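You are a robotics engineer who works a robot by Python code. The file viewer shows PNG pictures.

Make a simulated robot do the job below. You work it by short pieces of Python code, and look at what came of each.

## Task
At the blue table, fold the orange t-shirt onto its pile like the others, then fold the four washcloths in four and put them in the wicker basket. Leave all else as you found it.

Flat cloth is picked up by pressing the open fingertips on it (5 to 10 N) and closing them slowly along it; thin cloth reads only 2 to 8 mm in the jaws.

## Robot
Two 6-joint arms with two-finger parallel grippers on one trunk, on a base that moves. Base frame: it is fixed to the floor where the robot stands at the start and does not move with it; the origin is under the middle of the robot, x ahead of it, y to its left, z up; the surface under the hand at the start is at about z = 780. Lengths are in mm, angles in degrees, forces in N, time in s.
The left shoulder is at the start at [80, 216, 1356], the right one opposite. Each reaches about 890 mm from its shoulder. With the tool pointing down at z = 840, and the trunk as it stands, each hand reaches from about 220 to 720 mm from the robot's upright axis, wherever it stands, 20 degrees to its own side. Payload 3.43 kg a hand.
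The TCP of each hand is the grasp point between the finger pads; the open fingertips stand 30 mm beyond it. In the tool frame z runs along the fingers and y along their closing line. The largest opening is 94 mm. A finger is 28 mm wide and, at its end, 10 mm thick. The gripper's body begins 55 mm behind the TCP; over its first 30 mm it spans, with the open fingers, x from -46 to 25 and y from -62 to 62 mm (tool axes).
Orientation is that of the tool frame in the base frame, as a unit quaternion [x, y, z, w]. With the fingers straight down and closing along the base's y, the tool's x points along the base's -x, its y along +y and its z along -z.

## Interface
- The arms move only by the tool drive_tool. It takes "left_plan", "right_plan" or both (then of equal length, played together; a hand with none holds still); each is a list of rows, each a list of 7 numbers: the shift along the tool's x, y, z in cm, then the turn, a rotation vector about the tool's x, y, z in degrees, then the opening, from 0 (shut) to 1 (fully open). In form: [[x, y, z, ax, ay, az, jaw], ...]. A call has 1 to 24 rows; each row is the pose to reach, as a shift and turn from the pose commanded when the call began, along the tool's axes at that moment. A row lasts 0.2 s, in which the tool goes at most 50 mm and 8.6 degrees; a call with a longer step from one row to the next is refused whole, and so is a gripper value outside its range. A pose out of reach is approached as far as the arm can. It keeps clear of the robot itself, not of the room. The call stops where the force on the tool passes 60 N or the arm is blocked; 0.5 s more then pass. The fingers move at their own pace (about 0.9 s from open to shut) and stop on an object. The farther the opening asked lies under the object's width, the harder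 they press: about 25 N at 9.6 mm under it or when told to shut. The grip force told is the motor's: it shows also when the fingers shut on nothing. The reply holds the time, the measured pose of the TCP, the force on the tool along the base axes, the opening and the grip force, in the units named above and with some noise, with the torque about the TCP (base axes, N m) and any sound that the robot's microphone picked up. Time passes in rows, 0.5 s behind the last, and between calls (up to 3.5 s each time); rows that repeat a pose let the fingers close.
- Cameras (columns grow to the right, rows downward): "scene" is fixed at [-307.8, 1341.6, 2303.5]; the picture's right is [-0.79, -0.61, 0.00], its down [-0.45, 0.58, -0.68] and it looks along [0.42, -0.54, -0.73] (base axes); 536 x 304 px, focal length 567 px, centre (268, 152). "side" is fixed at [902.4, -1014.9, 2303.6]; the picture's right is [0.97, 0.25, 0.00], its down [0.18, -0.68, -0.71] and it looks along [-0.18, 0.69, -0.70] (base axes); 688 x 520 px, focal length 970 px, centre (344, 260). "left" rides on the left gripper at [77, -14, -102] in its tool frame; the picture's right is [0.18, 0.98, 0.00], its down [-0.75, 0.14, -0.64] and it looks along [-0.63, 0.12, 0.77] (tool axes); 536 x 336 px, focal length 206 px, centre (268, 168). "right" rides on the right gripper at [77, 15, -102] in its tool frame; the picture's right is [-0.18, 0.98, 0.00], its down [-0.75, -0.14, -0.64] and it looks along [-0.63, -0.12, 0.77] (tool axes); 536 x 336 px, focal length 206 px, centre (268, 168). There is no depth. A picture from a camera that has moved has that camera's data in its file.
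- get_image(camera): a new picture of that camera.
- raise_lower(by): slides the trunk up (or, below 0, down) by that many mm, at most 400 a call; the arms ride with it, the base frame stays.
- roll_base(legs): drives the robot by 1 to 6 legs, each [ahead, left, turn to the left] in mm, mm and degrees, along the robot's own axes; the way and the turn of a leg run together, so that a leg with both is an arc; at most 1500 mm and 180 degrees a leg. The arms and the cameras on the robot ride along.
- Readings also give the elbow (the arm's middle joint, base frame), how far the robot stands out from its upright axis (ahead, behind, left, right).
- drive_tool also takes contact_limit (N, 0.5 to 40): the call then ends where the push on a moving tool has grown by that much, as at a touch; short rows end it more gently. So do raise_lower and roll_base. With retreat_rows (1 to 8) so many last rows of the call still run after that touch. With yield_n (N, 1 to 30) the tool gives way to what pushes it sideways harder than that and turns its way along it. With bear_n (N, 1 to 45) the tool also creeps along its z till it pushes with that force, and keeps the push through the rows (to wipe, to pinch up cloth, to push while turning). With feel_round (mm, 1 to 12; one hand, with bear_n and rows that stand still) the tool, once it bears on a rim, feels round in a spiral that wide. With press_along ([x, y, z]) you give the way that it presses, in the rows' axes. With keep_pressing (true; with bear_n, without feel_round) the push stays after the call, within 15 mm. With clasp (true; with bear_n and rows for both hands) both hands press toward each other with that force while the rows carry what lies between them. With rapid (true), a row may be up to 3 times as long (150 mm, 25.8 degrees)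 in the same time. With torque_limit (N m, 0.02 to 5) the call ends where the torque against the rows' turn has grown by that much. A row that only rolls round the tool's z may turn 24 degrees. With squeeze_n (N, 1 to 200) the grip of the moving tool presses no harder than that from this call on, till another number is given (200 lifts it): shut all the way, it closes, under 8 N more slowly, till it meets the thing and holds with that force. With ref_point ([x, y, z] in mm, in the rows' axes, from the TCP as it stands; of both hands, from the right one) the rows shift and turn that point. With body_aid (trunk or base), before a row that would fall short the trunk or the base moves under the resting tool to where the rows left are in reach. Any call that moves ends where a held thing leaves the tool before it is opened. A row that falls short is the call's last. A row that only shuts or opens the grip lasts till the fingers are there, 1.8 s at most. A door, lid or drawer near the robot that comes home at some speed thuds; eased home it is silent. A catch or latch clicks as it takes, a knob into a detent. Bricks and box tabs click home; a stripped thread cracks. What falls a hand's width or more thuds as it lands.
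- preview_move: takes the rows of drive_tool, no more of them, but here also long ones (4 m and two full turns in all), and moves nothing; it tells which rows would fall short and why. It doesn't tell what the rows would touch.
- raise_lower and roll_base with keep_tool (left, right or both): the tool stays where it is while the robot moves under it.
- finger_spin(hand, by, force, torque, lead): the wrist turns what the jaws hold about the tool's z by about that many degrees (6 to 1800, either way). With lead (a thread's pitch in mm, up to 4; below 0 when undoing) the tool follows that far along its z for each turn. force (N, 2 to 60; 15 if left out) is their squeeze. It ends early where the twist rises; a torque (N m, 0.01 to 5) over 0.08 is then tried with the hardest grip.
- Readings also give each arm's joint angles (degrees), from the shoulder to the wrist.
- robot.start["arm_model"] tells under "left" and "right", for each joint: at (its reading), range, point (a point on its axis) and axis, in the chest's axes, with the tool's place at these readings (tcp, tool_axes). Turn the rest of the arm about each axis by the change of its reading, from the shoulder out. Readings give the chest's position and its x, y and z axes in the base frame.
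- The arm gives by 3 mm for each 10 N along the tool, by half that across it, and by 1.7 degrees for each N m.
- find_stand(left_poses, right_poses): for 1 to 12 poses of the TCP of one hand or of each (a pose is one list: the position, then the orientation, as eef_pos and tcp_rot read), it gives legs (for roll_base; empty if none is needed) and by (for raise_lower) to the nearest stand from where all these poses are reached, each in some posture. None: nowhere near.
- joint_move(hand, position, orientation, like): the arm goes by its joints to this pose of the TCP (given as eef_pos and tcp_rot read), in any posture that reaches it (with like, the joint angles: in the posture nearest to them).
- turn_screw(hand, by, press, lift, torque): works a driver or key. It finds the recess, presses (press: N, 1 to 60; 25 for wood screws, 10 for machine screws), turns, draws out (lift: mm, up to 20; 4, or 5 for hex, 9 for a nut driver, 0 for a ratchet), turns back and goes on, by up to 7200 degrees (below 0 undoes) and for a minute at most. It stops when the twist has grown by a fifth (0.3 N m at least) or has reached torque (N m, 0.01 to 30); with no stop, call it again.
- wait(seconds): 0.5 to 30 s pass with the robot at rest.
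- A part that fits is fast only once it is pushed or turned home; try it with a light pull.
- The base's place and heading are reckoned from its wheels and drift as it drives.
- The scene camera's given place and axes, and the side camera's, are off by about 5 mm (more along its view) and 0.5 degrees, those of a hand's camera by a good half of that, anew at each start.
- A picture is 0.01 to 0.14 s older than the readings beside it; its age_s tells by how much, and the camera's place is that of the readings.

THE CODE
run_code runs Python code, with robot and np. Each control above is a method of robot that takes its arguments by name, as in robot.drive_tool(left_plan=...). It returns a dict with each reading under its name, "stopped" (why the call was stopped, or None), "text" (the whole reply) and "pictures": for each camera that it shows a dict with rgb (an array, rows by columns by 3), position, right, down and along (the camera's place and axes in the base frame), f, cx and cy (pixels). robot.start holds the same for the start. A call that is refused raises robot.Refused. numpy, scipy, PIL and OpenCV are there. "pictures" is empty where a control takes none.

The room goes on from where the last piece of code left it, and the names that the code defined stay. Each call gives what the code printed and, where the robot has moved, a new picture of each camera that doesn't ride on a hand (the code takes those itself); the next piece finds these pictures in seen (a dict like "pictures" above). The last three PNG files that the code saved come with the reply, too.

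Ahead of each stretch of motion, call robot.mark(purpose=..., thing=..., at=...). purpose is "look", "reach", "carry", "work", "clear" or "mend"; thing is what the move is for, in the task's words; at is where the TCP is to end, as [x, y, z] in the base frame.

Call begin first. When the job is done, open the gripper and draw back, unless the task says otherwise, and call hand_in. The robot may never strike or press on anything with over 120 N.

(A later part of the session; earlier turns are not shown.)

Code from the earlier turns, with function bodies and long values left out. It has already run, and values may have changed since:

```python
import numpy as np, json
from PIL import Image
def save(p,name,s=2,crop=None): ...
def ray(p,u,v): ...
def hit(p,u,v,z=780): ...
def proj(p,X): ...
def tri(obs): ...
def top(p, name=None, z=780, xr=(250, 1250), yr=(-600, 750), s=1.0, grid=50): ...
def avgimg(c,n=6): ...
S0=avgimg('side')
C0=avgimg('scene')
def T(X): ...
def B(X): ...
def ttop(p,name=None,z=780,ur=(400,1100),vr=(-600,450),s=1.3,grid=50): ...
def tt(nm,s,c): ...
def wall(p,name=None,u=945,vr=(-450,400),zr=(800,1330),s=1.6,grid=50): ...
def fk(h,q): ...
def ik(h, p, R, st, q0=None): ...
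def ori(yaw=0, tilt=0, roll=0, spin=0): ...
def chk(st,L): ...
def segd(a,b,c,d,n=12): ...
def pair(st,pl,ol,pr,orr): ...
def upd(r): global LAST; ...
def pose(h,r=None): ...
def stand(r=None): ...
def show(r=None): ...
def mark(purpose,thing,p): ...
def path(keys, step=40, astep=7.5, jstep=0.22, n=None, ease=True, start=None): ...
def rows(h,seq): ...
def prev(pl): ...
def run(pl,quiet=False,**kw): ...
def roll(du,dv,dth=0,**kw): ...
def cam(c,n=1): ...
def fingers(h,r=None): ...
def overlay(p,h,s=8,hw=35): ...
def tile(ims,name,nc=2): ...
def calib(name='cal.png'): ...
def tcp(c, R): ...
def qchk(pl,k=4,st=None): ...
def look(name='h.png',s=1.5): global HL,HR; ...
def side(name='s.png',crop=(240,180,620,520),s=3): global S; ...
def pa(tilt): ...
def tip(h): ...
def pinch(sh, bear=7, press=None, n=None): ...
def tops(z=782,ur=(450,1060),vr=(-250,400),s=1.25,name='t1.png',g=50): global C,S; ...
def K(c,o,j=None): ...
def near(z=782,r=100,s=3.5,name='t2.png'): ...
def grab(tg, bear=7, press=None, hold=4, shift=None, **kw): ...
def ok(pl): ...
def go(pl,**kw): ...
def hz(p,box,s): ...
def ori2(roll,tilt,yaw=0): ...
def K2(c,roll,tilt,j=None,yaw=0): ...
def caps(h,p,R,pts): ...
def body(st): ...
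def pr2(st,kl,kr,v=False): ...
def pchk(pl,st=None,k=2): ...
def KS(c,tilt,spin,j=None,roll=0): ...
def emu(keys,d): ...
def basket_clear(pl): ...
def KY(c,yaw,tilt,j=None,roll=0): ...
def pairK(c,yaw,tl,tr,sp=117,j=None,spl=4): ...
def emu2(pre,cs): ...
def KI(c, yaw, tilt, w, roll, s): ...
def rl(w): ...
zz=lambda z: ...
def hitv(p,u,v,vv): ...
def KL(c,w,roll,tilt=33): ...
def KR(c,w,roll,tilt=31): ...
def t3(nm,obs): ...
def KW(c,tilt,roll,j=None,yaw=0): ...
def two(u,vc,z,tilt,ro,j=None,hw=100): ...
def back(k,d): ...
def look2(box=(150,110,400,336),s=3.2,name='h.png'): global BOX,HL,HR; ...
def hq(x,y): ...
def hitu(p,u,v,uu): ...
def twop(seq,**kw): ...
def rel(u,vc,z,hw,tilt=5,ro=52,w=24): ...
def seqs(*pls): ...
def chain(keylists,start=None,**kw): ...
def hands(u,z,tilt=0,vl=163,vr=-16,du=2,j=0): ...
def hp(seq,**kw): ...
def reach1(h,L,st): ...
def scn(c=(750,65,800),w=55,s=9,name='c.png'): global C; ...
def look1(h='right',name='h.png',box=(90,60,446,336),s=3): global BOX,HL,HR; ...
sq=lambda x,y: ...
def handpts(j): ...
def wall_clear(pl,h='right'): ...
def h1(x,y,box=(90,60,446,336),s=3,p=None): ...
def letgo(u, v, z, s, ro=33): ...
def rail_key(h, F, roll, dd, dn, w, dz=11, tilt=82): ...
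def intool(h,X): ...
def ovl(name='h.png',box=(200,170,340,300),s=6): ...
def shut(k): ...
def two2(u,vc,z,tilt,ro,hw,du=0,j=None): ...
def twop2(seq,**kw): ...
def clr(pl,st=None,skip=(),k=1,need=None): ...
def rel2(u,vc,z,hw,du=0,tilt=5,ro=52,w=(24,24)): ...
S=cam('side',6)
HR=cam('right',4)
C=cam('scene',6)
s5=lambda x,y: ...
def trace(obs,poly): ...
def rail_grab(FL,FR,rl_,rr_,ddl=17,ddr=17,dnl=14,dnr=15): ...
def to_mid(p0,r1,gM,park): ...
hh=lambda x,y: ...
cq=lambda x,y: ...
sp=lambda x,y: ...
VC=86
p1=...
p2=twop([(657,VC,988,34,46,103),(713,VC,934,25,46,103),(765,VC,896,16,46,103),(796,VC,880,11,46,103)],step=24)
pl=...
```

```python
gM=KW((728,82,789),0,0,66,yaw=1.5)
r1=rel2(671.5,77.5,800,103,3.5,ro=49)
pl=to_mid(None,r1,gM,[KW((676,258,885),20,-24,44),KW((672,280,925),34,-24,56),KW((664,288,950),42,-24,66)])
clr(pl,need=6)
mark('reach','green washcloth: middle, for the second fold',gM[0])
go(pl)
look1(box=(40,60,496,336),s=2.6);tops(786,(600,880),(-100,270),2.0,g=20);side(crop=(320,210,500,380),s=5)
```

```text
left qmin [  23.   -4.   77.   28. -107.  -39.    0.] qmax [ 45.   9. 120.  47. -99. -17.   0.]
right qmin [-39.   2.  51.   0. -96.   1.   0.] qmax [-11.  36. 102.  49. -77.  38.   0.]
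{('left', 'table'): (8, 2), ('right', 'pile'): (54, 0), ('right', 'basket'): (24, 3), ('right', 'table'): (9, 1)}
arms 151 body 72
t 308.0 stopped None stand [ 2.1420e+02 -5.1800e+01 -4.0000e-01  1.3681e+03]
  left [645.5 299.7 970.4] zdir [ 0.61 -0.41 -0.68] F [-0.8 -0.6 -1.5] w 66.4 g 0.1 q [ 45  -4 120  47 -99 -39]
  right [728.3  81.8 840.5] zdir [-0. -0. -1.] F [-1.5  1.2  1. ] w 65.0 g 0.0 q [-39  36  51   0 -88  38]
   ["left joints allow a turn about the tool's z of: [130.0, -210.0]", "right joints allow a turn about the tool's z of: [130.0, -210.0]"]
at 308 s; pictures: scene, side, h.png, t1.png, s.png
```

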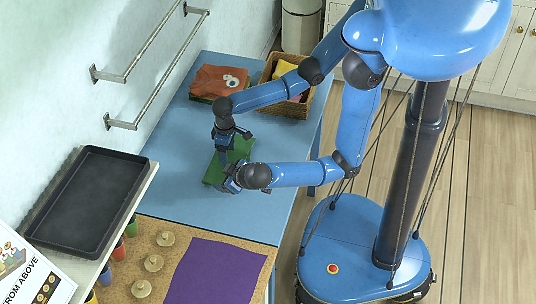

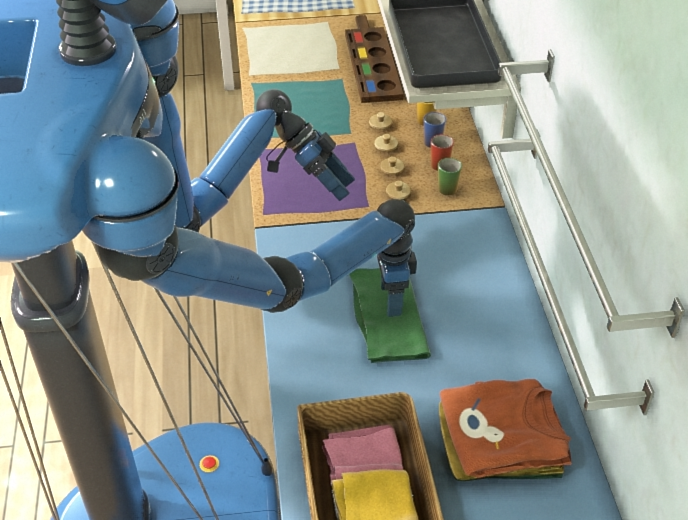

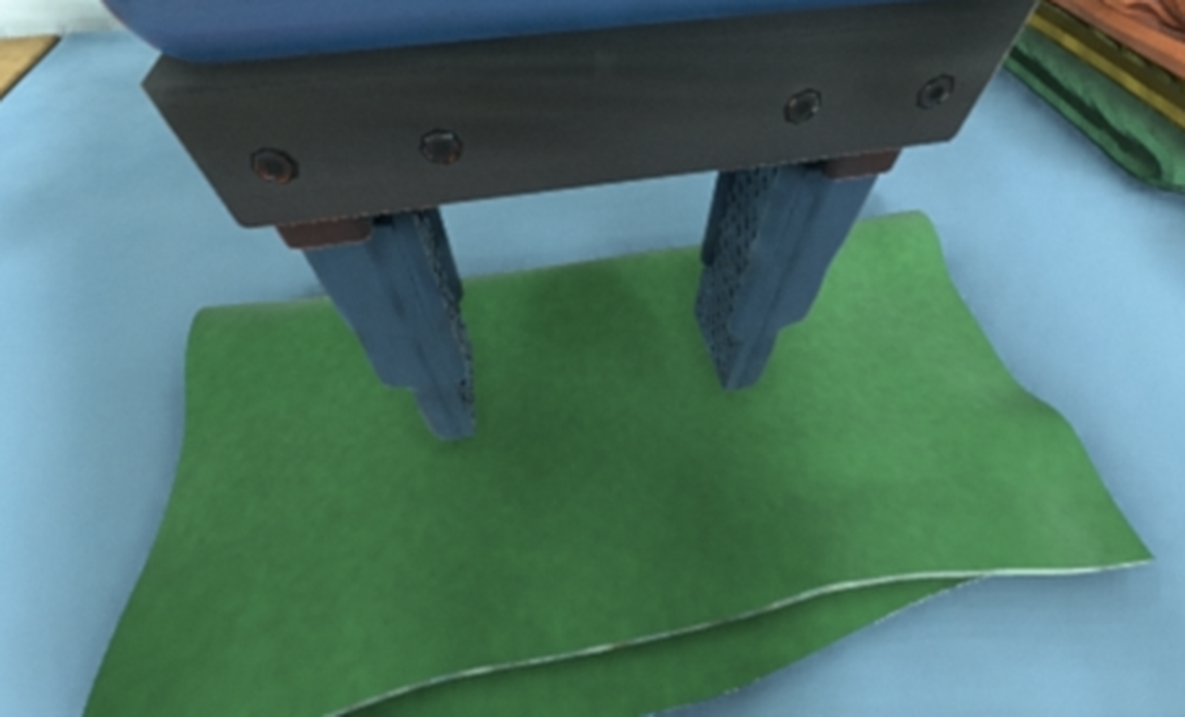

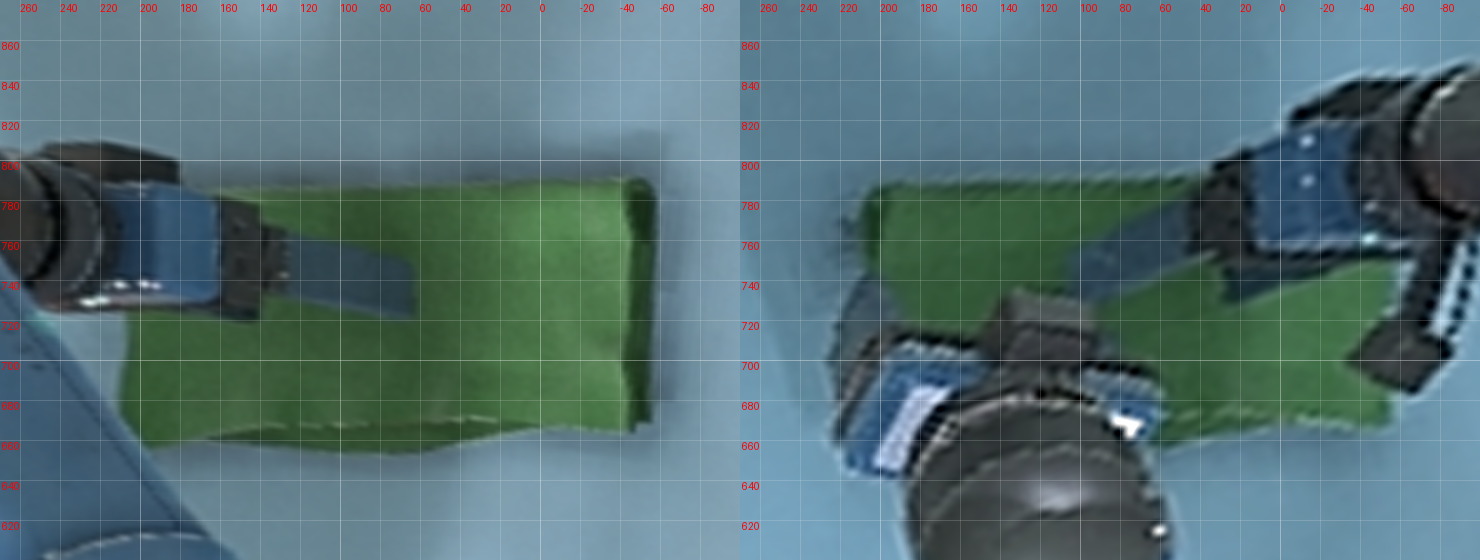

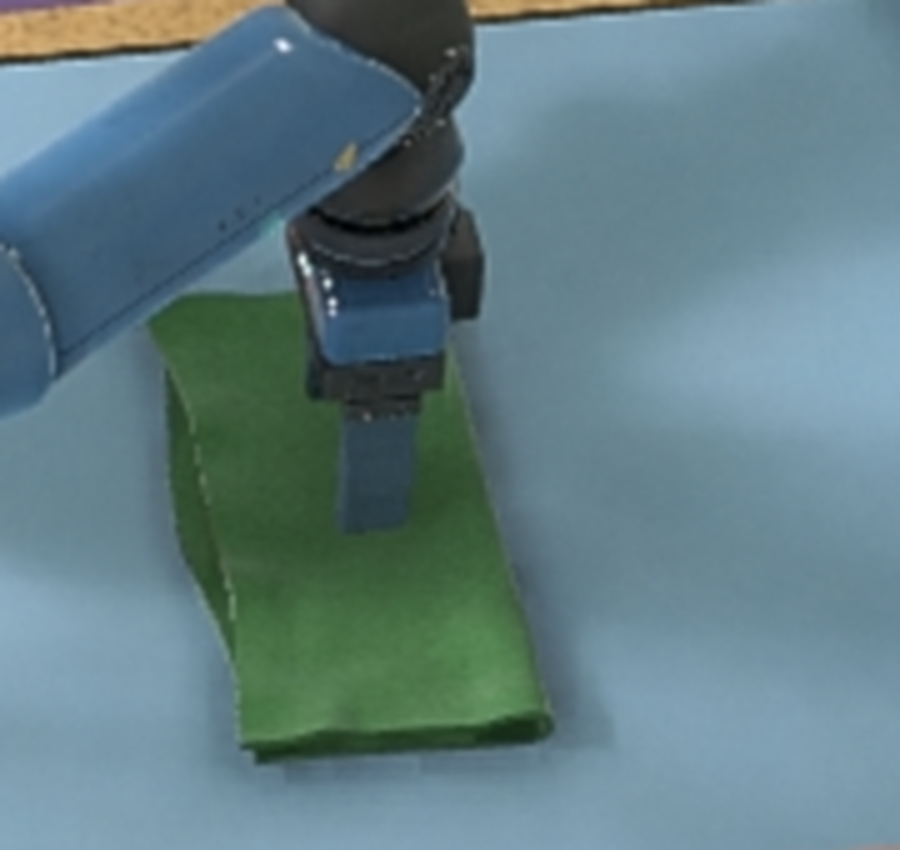

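```python
hh=lambda x,y:h1(x,y,(40,60,496,336),2.6)
E=[T(hit(*hh(*q),z=z)) for q,z in [((200,311),799),((922,212),799),((178,470),791),((1015,382),791),((86,712),790),((1153,559),790)]];print(np.round(E))
vm=(E[2][1]+E[3][1]+E[4][1]+E[5][1])/4;print(vm)
assert abs(vm-77)<5
gM=KW((728,(vm+78)/2+4,789),0,0,65,yaw=1.5)
mark('work','green washcloth: second fold',gM[0])
r=grab({'right':gM},bear=9,hold=2)
if r['right_width']>8.5:
    c=tip('right')
    go(path({'right':[KW((c[0],c[1],840),0,0,0,yaw=1.5),KW((c[0]-3,c[1]-6,922),3,0,0,yaw=.5)]},step=26))
look1();side(crop=(300,200,500,400),s=5);scn((725,75,870))
```

```text
[[777. 206. 799.]
 [783. -58. 799.]
 [725. 201. 791.]
 [713. -52. 791.]
 [672. 205. 790.]
 [660. -54. 790.]]
74.93040080983579
t 312.3 stopped None stand [ 2.1350e+02 -5.2400e+01 -4.0000e-01  1.3681e+03]
  left [645.4 299.1 971.3] zdir [ 0.61 -0.41 -0.68] F [-2.6 -0.8 -1. ] w 66.4 g 0.0 q [ 45  -4 120  46 -99 -39]
  right [729.   81.6 817.3] zdir [ 0.  0. -1.] F [0.4 0.6 9.1] w 10.4 g 24.6 q [-39  37  45   0 -82  37]
   ["right joints allow a turn about the tool's z of: [130.0, -210.0]"]
t 314.0 stopped None stand [ 2.1440e+02 -5.2200e+01 -4.0000e-01  1.3681e+03]
  left [646.  299.2 971. ] zdir [ 0.61 -0.41 -0.68] F [-1.6 -0.7 -1.3] w 66.4 g 0.0 q [ 45  -4 120  46 -99 -39]
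  right [723.2  74.2 948.3] zdir [ 0.05 -0.01 -1.  ] F [-1.8  1.4  0.4] w 10.1 g 23.2 q [ -40   33   76   -2 -107   38]
   ["right joints allow a turn about the tool's z of: [130.0, -210.0]"]
at 316 s; pictures: scene, side, h.png, s.png, c.png
```

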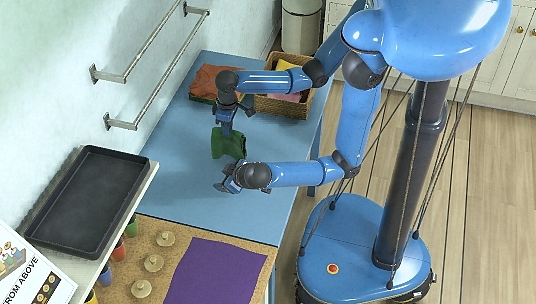

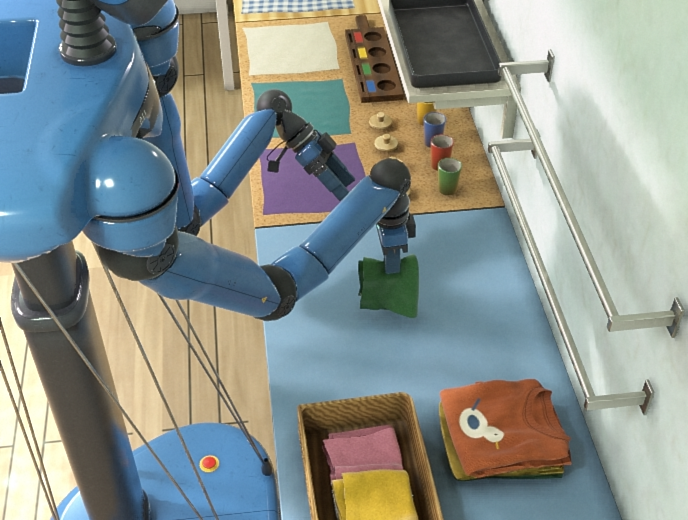

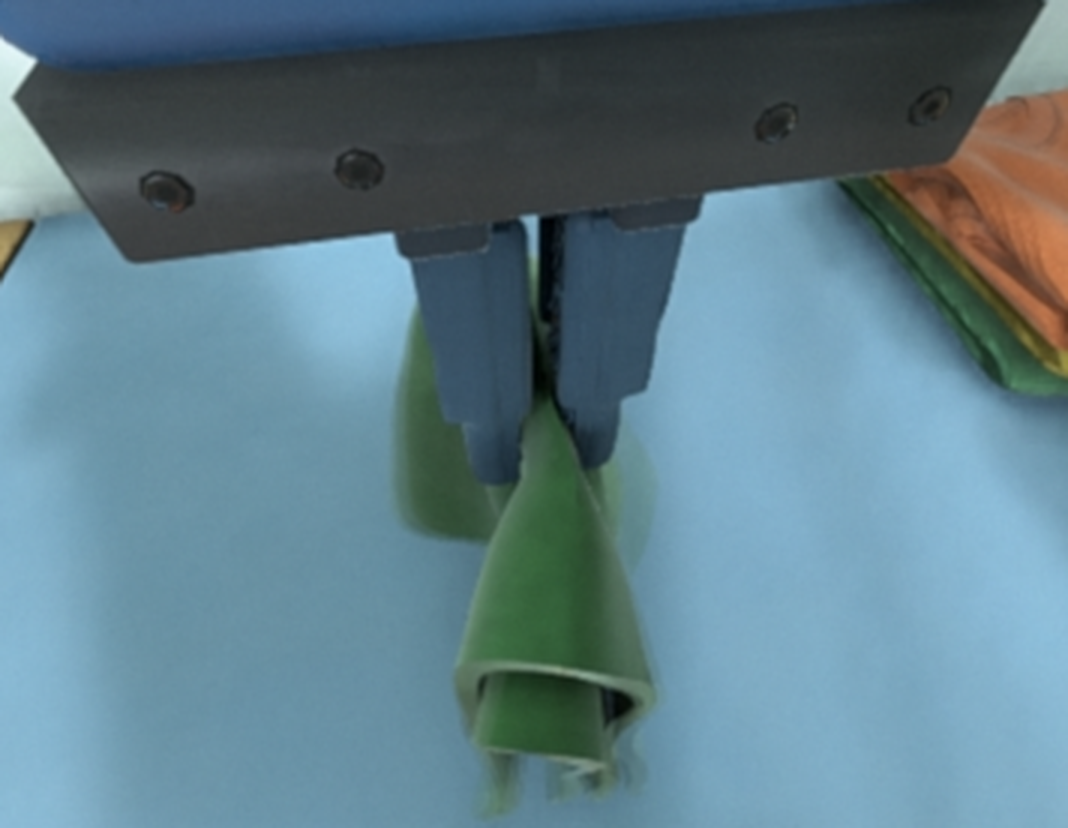

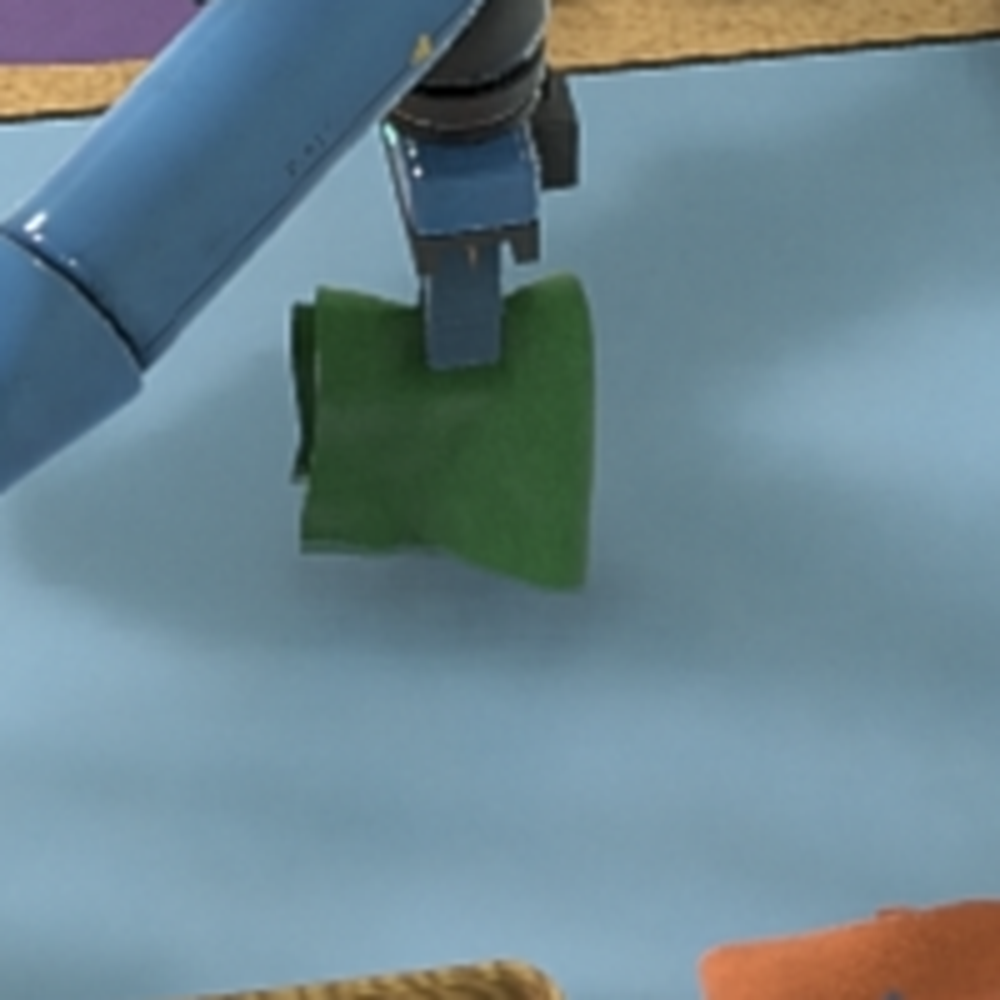

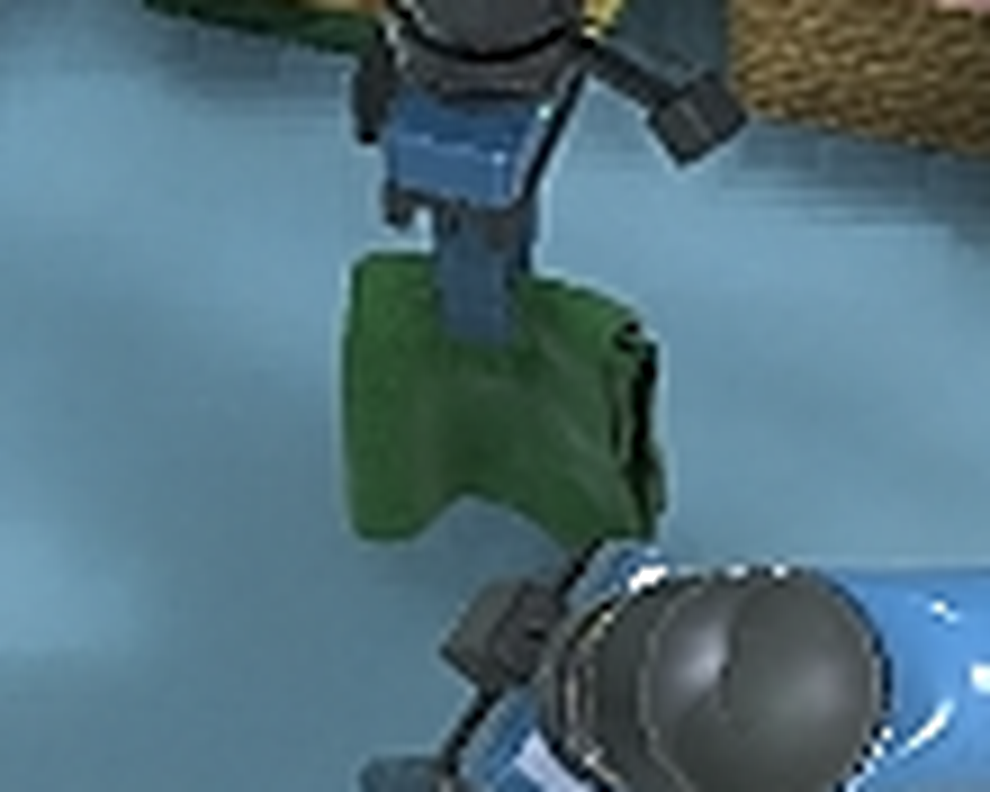

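```python
UB=629
pl=path({'right':[KW(c,t,ro,0) for c,t,ro in [((698,-15,926),7,9),((657,-125,916),12,26),((UB+4,-200,902),15,36),((UB,-252,888),14,40),((UB,-296,868),11,42),((UB,-321,856),9,42),((UB,-319,848),7,42)]]},step=27)
print(wall_clear(pl));clr(pl,skip=('basket',),need=10);ok(pl)
assert min(wall_clear(pl))>=10
mark('carry','green washcloth into the wicker basket',pl['right'][-1][0])
go(pl)
look1();scn((620,-330,830),w=50,s=10);side(crop=(285,375,470,520),s=5)
```

```text
[229, 212, 194, 176, 157, 138, 119, 102, 79, 57, 36, 21, 17, 26, 36, 50, 45, 39, 31]
right qmin [ -38.   -7.   82.   -1. -114.  -24.    0.] qmax [  33.   30.  121.   45. -101.   37.    0.]
{('right', 'table'): (57, 18)}
t 320.3 stopped None stand [ 2.1460e+02 -5.2400e+01 -4.0000e-01  1.3681e+03]
  left [646.1 299.  971. ] zdir [ 0.61 -0.41 -0.68] F [-1.6 -1.2 -0.6] w 66.4 g 0.0 q [ 45  -4 120  46 -99 -39]
  right [ 625.4 -337.9  869.2] zdir [ 0.09  0.67 -0.73] F [-1.   0.6  3.1] w 8.4 g 19.3 q [  33    3   96   42 -114  -24]
   ["right joints allow a turn about the tool's z of: [190.0, -140.0]"]
at 320 s; pictures: scene, side, h.png, c.png, s.png
```

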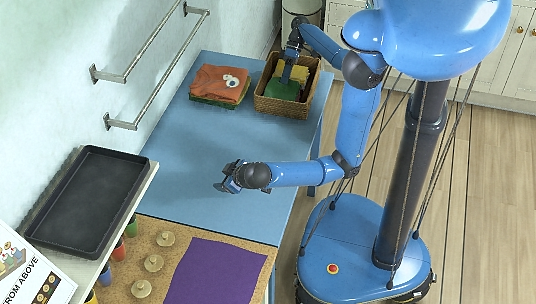

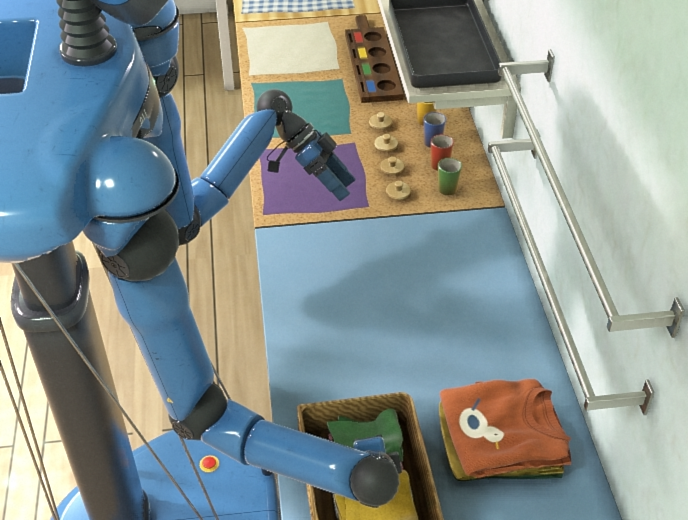

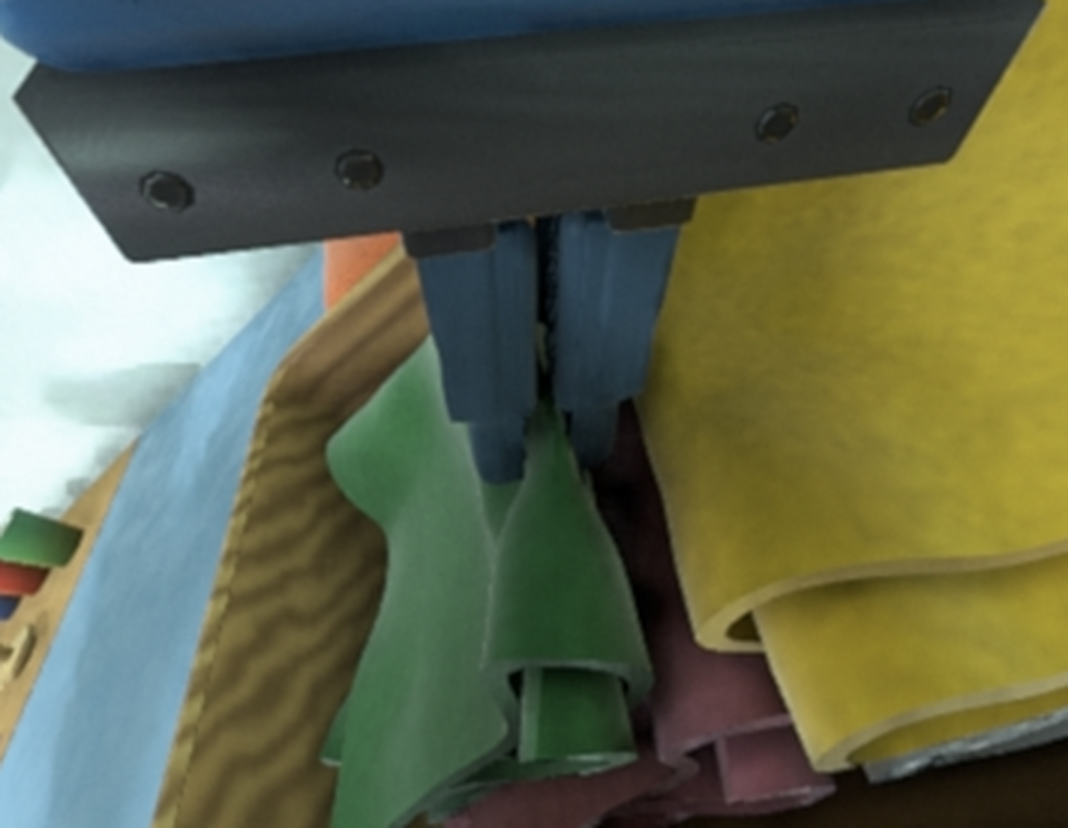

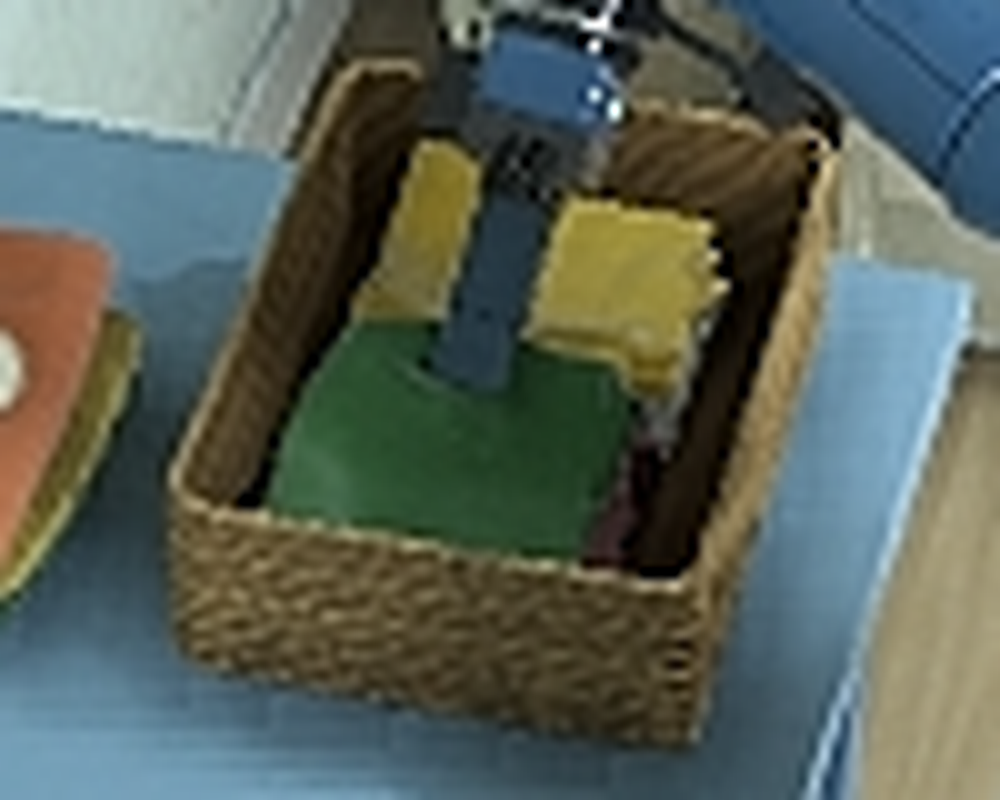

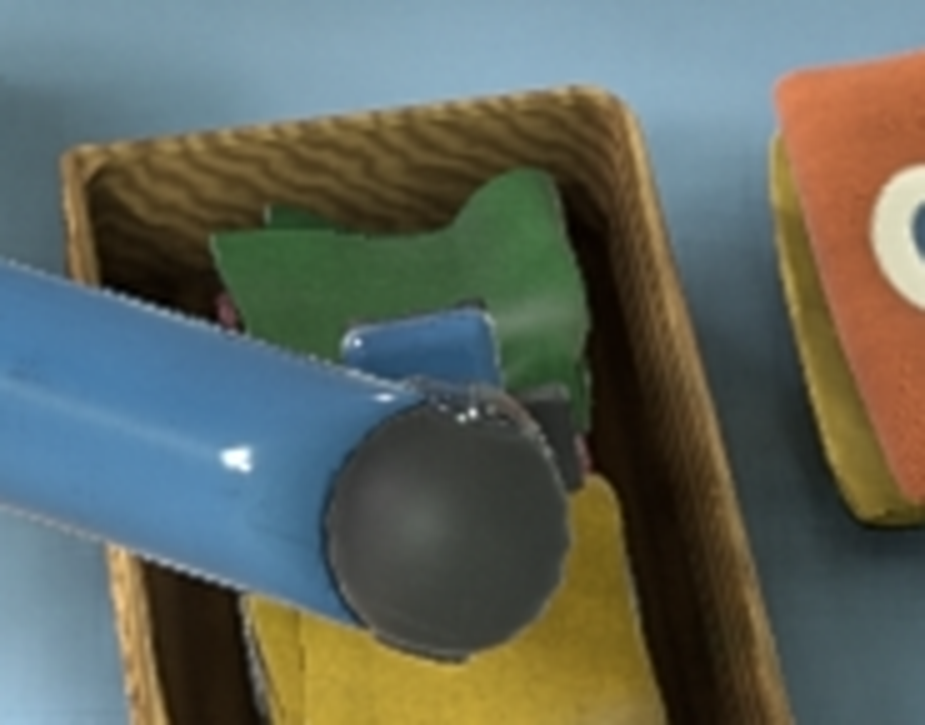

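```python
t3('far open corner',[(S,*sq(530,170)),h1(329,452)])
t3('inner near corner',[(S,*sq(267,207)),h1(322,758)])
t3('dip',[(S,*sq(440,232)),h1(386,560)])
t3('yellow spine near',[h1(700,640),(C,int(proj(C,B(np.array([[620,-330,830.]])))[0][0]-50)+62,int(proj(C,B(np.array([[620,-330,830.]])))[0][1]-40)+37)])
im=Image.fromarray(np.asarray(HR['rgb'])[::-1,::-1].copy().astype(np.uint8)).crop((160,150,380,336)).resize((1100,930),Image.LANCZOS).point(lambda x:int(255*(x/255)**.65));im.save('h.png')
```

```text
far open corner [ 682. -209.  838.] [[-0.6, -0.7], [-1.2, 0.9]]
inner near corner [ 584. -205.  824.] [[-0.6, -0.1], [-0.5, 1.4]]
dip [ 648. -210.  808.] [[-1.2, -1.1], [-2.1, 2.1]]
yellow spine near [ 573. -345.  848.] [[3.1, 8.4], [0.9, 0.4]]
at 320 s; pictures: h.png
```

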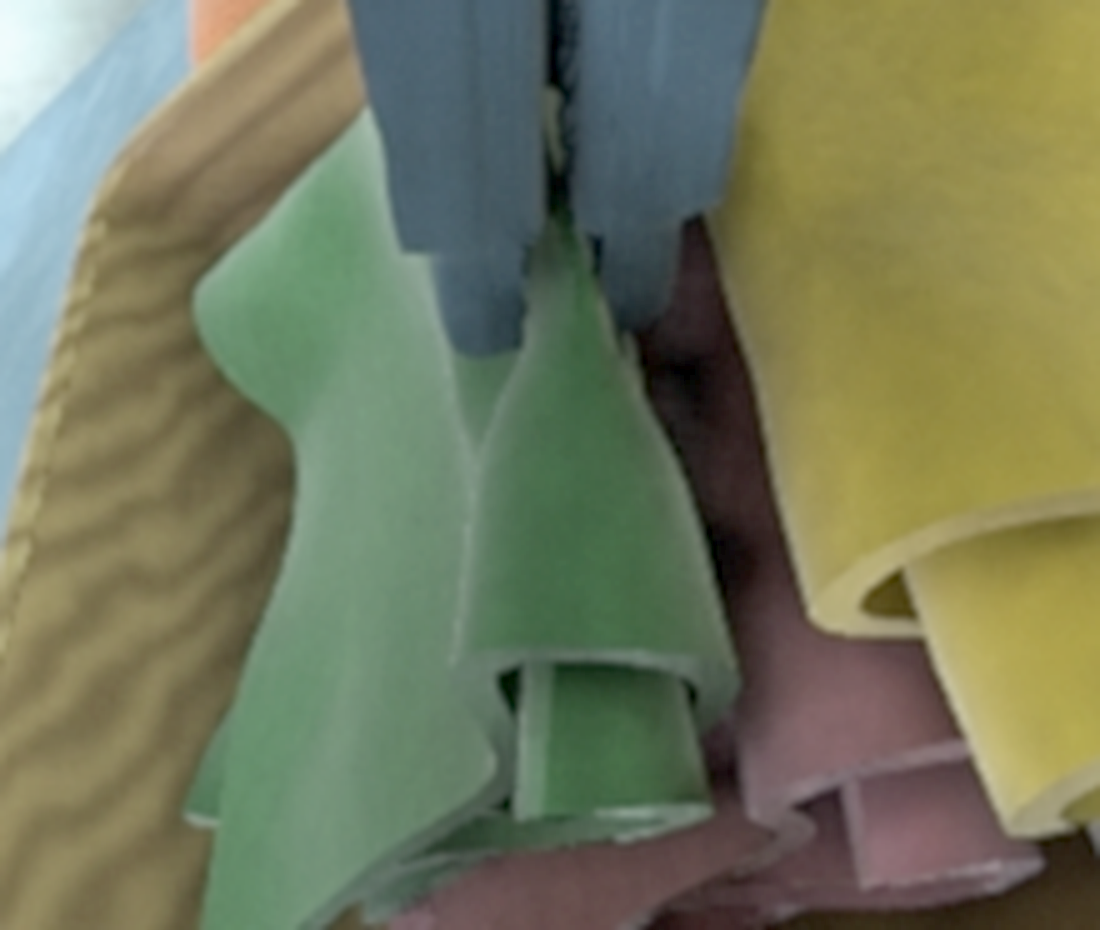

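```python
p0=path({'right':[KW((UB,-332,854),9,41,0),KW((UB,-329,848),8,40,0)]},step=7)
u,v,z=UB,-329,848
ks=[KW((u,v+7,z+9),9,39,32),KW((u+1,v-8,z+28),11,32,36),KW((u+6,v-14,z+58),16,20,48),KW((u+18,v-8,z+96),24,10,62)]
p1=chain([{'right':ks[:1],'kw':dict(jstep=0.12,ease=False)},{'right':ks[1:],'kw':dict(step=24)}],start={'right':p0['right'][-1]})
pl=seqs(p0,p1)
print(wall_clear(pl));assert min(wall_clear(pl))>=10
ok(pl);go(p0)
mark('clear','green washcloth',ks[-1][0])
go(p1)
look1(box=(20,60,536,336),s=2.4);scn((620,-330,830),w=50,s=10);side(crop=(285,375,470,520),s=5)
```

```text
[33, 34, 35, 33, 36, 38, 41, 53, 60, 60, 65, 74, 84]
t 321.4 stopped None stand [ 2.1430e+02 -5.2300e+01 -4.0000e-01  1.3681e+03]
  left [646.  299.1 971. ] zdir [ 0.61 -0.41 -0.68] F [-1.6 -1.2 -0.7] w 66.4 g 0.1 q [ 45  -4 120  46 -99 -39]
  right [ 626.5 -348.9  870.6] zdir [ 0.11  0.64 -0.76] F [ 0.6 -0.8  1.4] w 8.4 g 19.1 q [  34    3   96   40 -114  -25]
   ["right joints allow a turn about the tool's z of: [190.0, -140.0]"]
t 323.7 stopped None stand [ 2.1400e+02 -5.2100e+01 -4.0000e-01  1.3681e+03]
  left [645.7 299.3 971. ] zdir [ 0.61 -0.41 -0.68] F [-1.7 -1.3 -0.7] w 66.4 g 0.0 q [ 45  -4 120  46 -99 -39]
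  right [ 634.2 -341.5  971.7] zdir [ 0.4   0.17 -0.9 ] F [-1.  -1.2 -0.4] w 61.9 g 0.1 q [  22   -6  131   19 -105  -16]
   ["right joints allow a turn about the tool's z of: [180.0, -150.0]"]
at 324 s; pictures: scene, side, h.png, c.png, s.png
```

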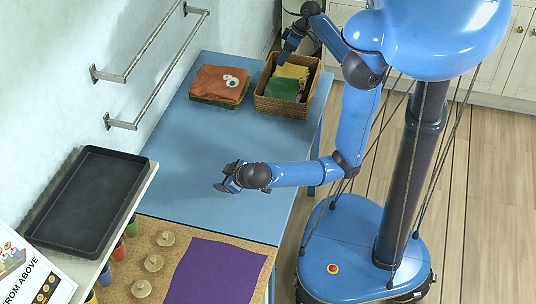

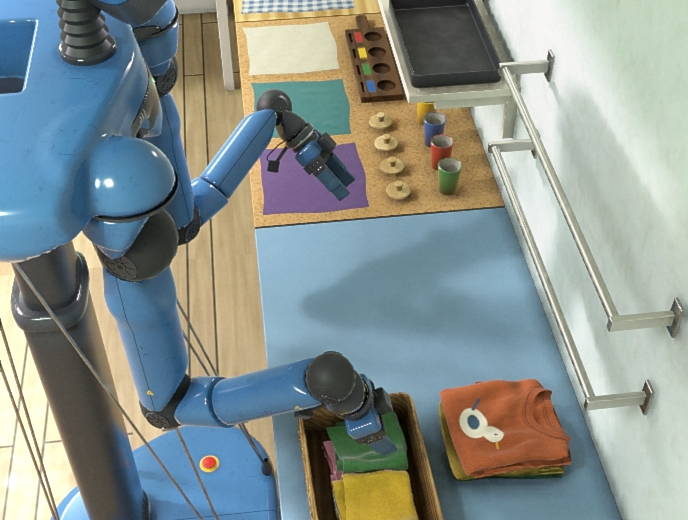

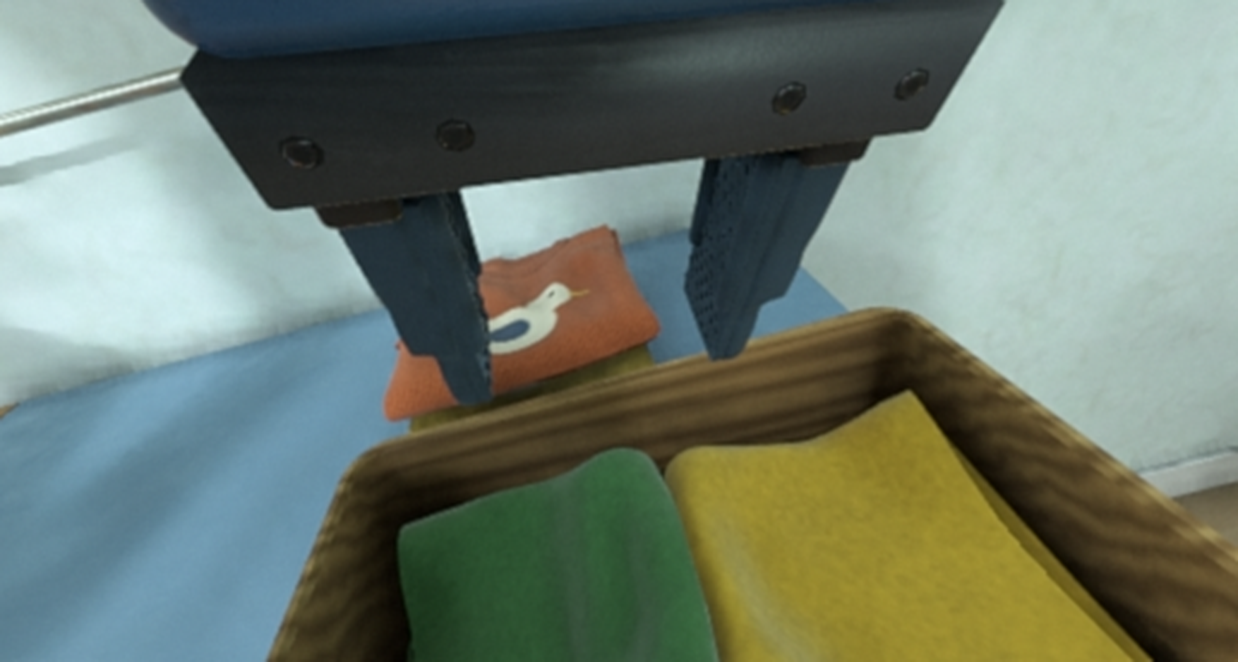

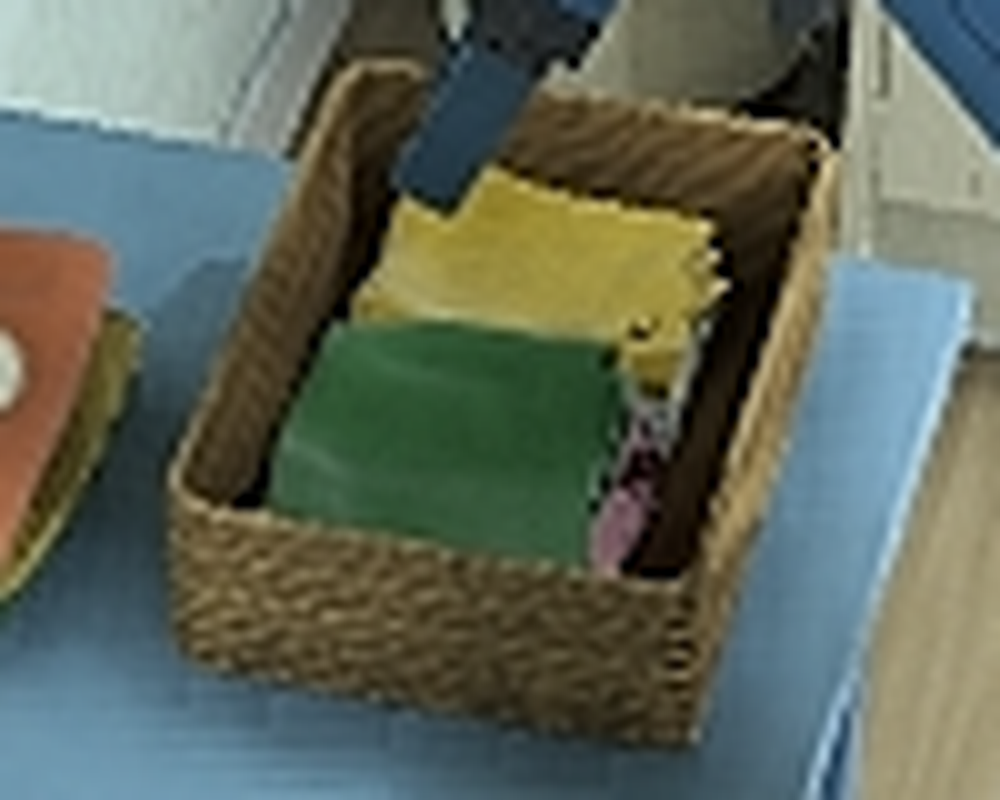

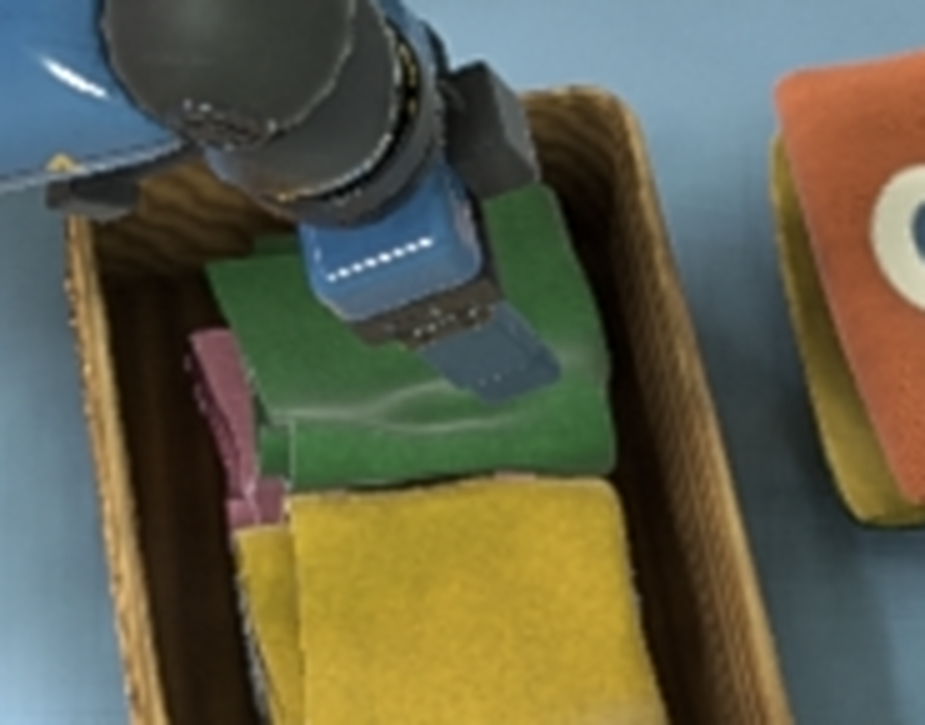

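```python
S=cam('side',8);C=cam('scene',8)
def crop(p,box,s): return Image.fromarray(np.asarray(p['rgb']).astype(np.uint8)).crop(box).resize((int((box[2]-box[0])*s),int((box[3]-box[1])*s)),Image.LANCZOS)
tile([crop(S0,(425,365,590,505),5),crop(S,(425,365,590,505),5)],'s.png')
tile([crop(C0,(178,52,262,122),9),crop(C,(178,52,262,122),9)],'c.png')
tile([ttop(S0,None,816,(740,1030),(-410,-120),2.8,20),ttop(S,None,842,(740,1030),(-410,-120),2.8,20)],'t1.png')
```

```text
at 324 s; pictures: s.png, c.png, t1.png
```

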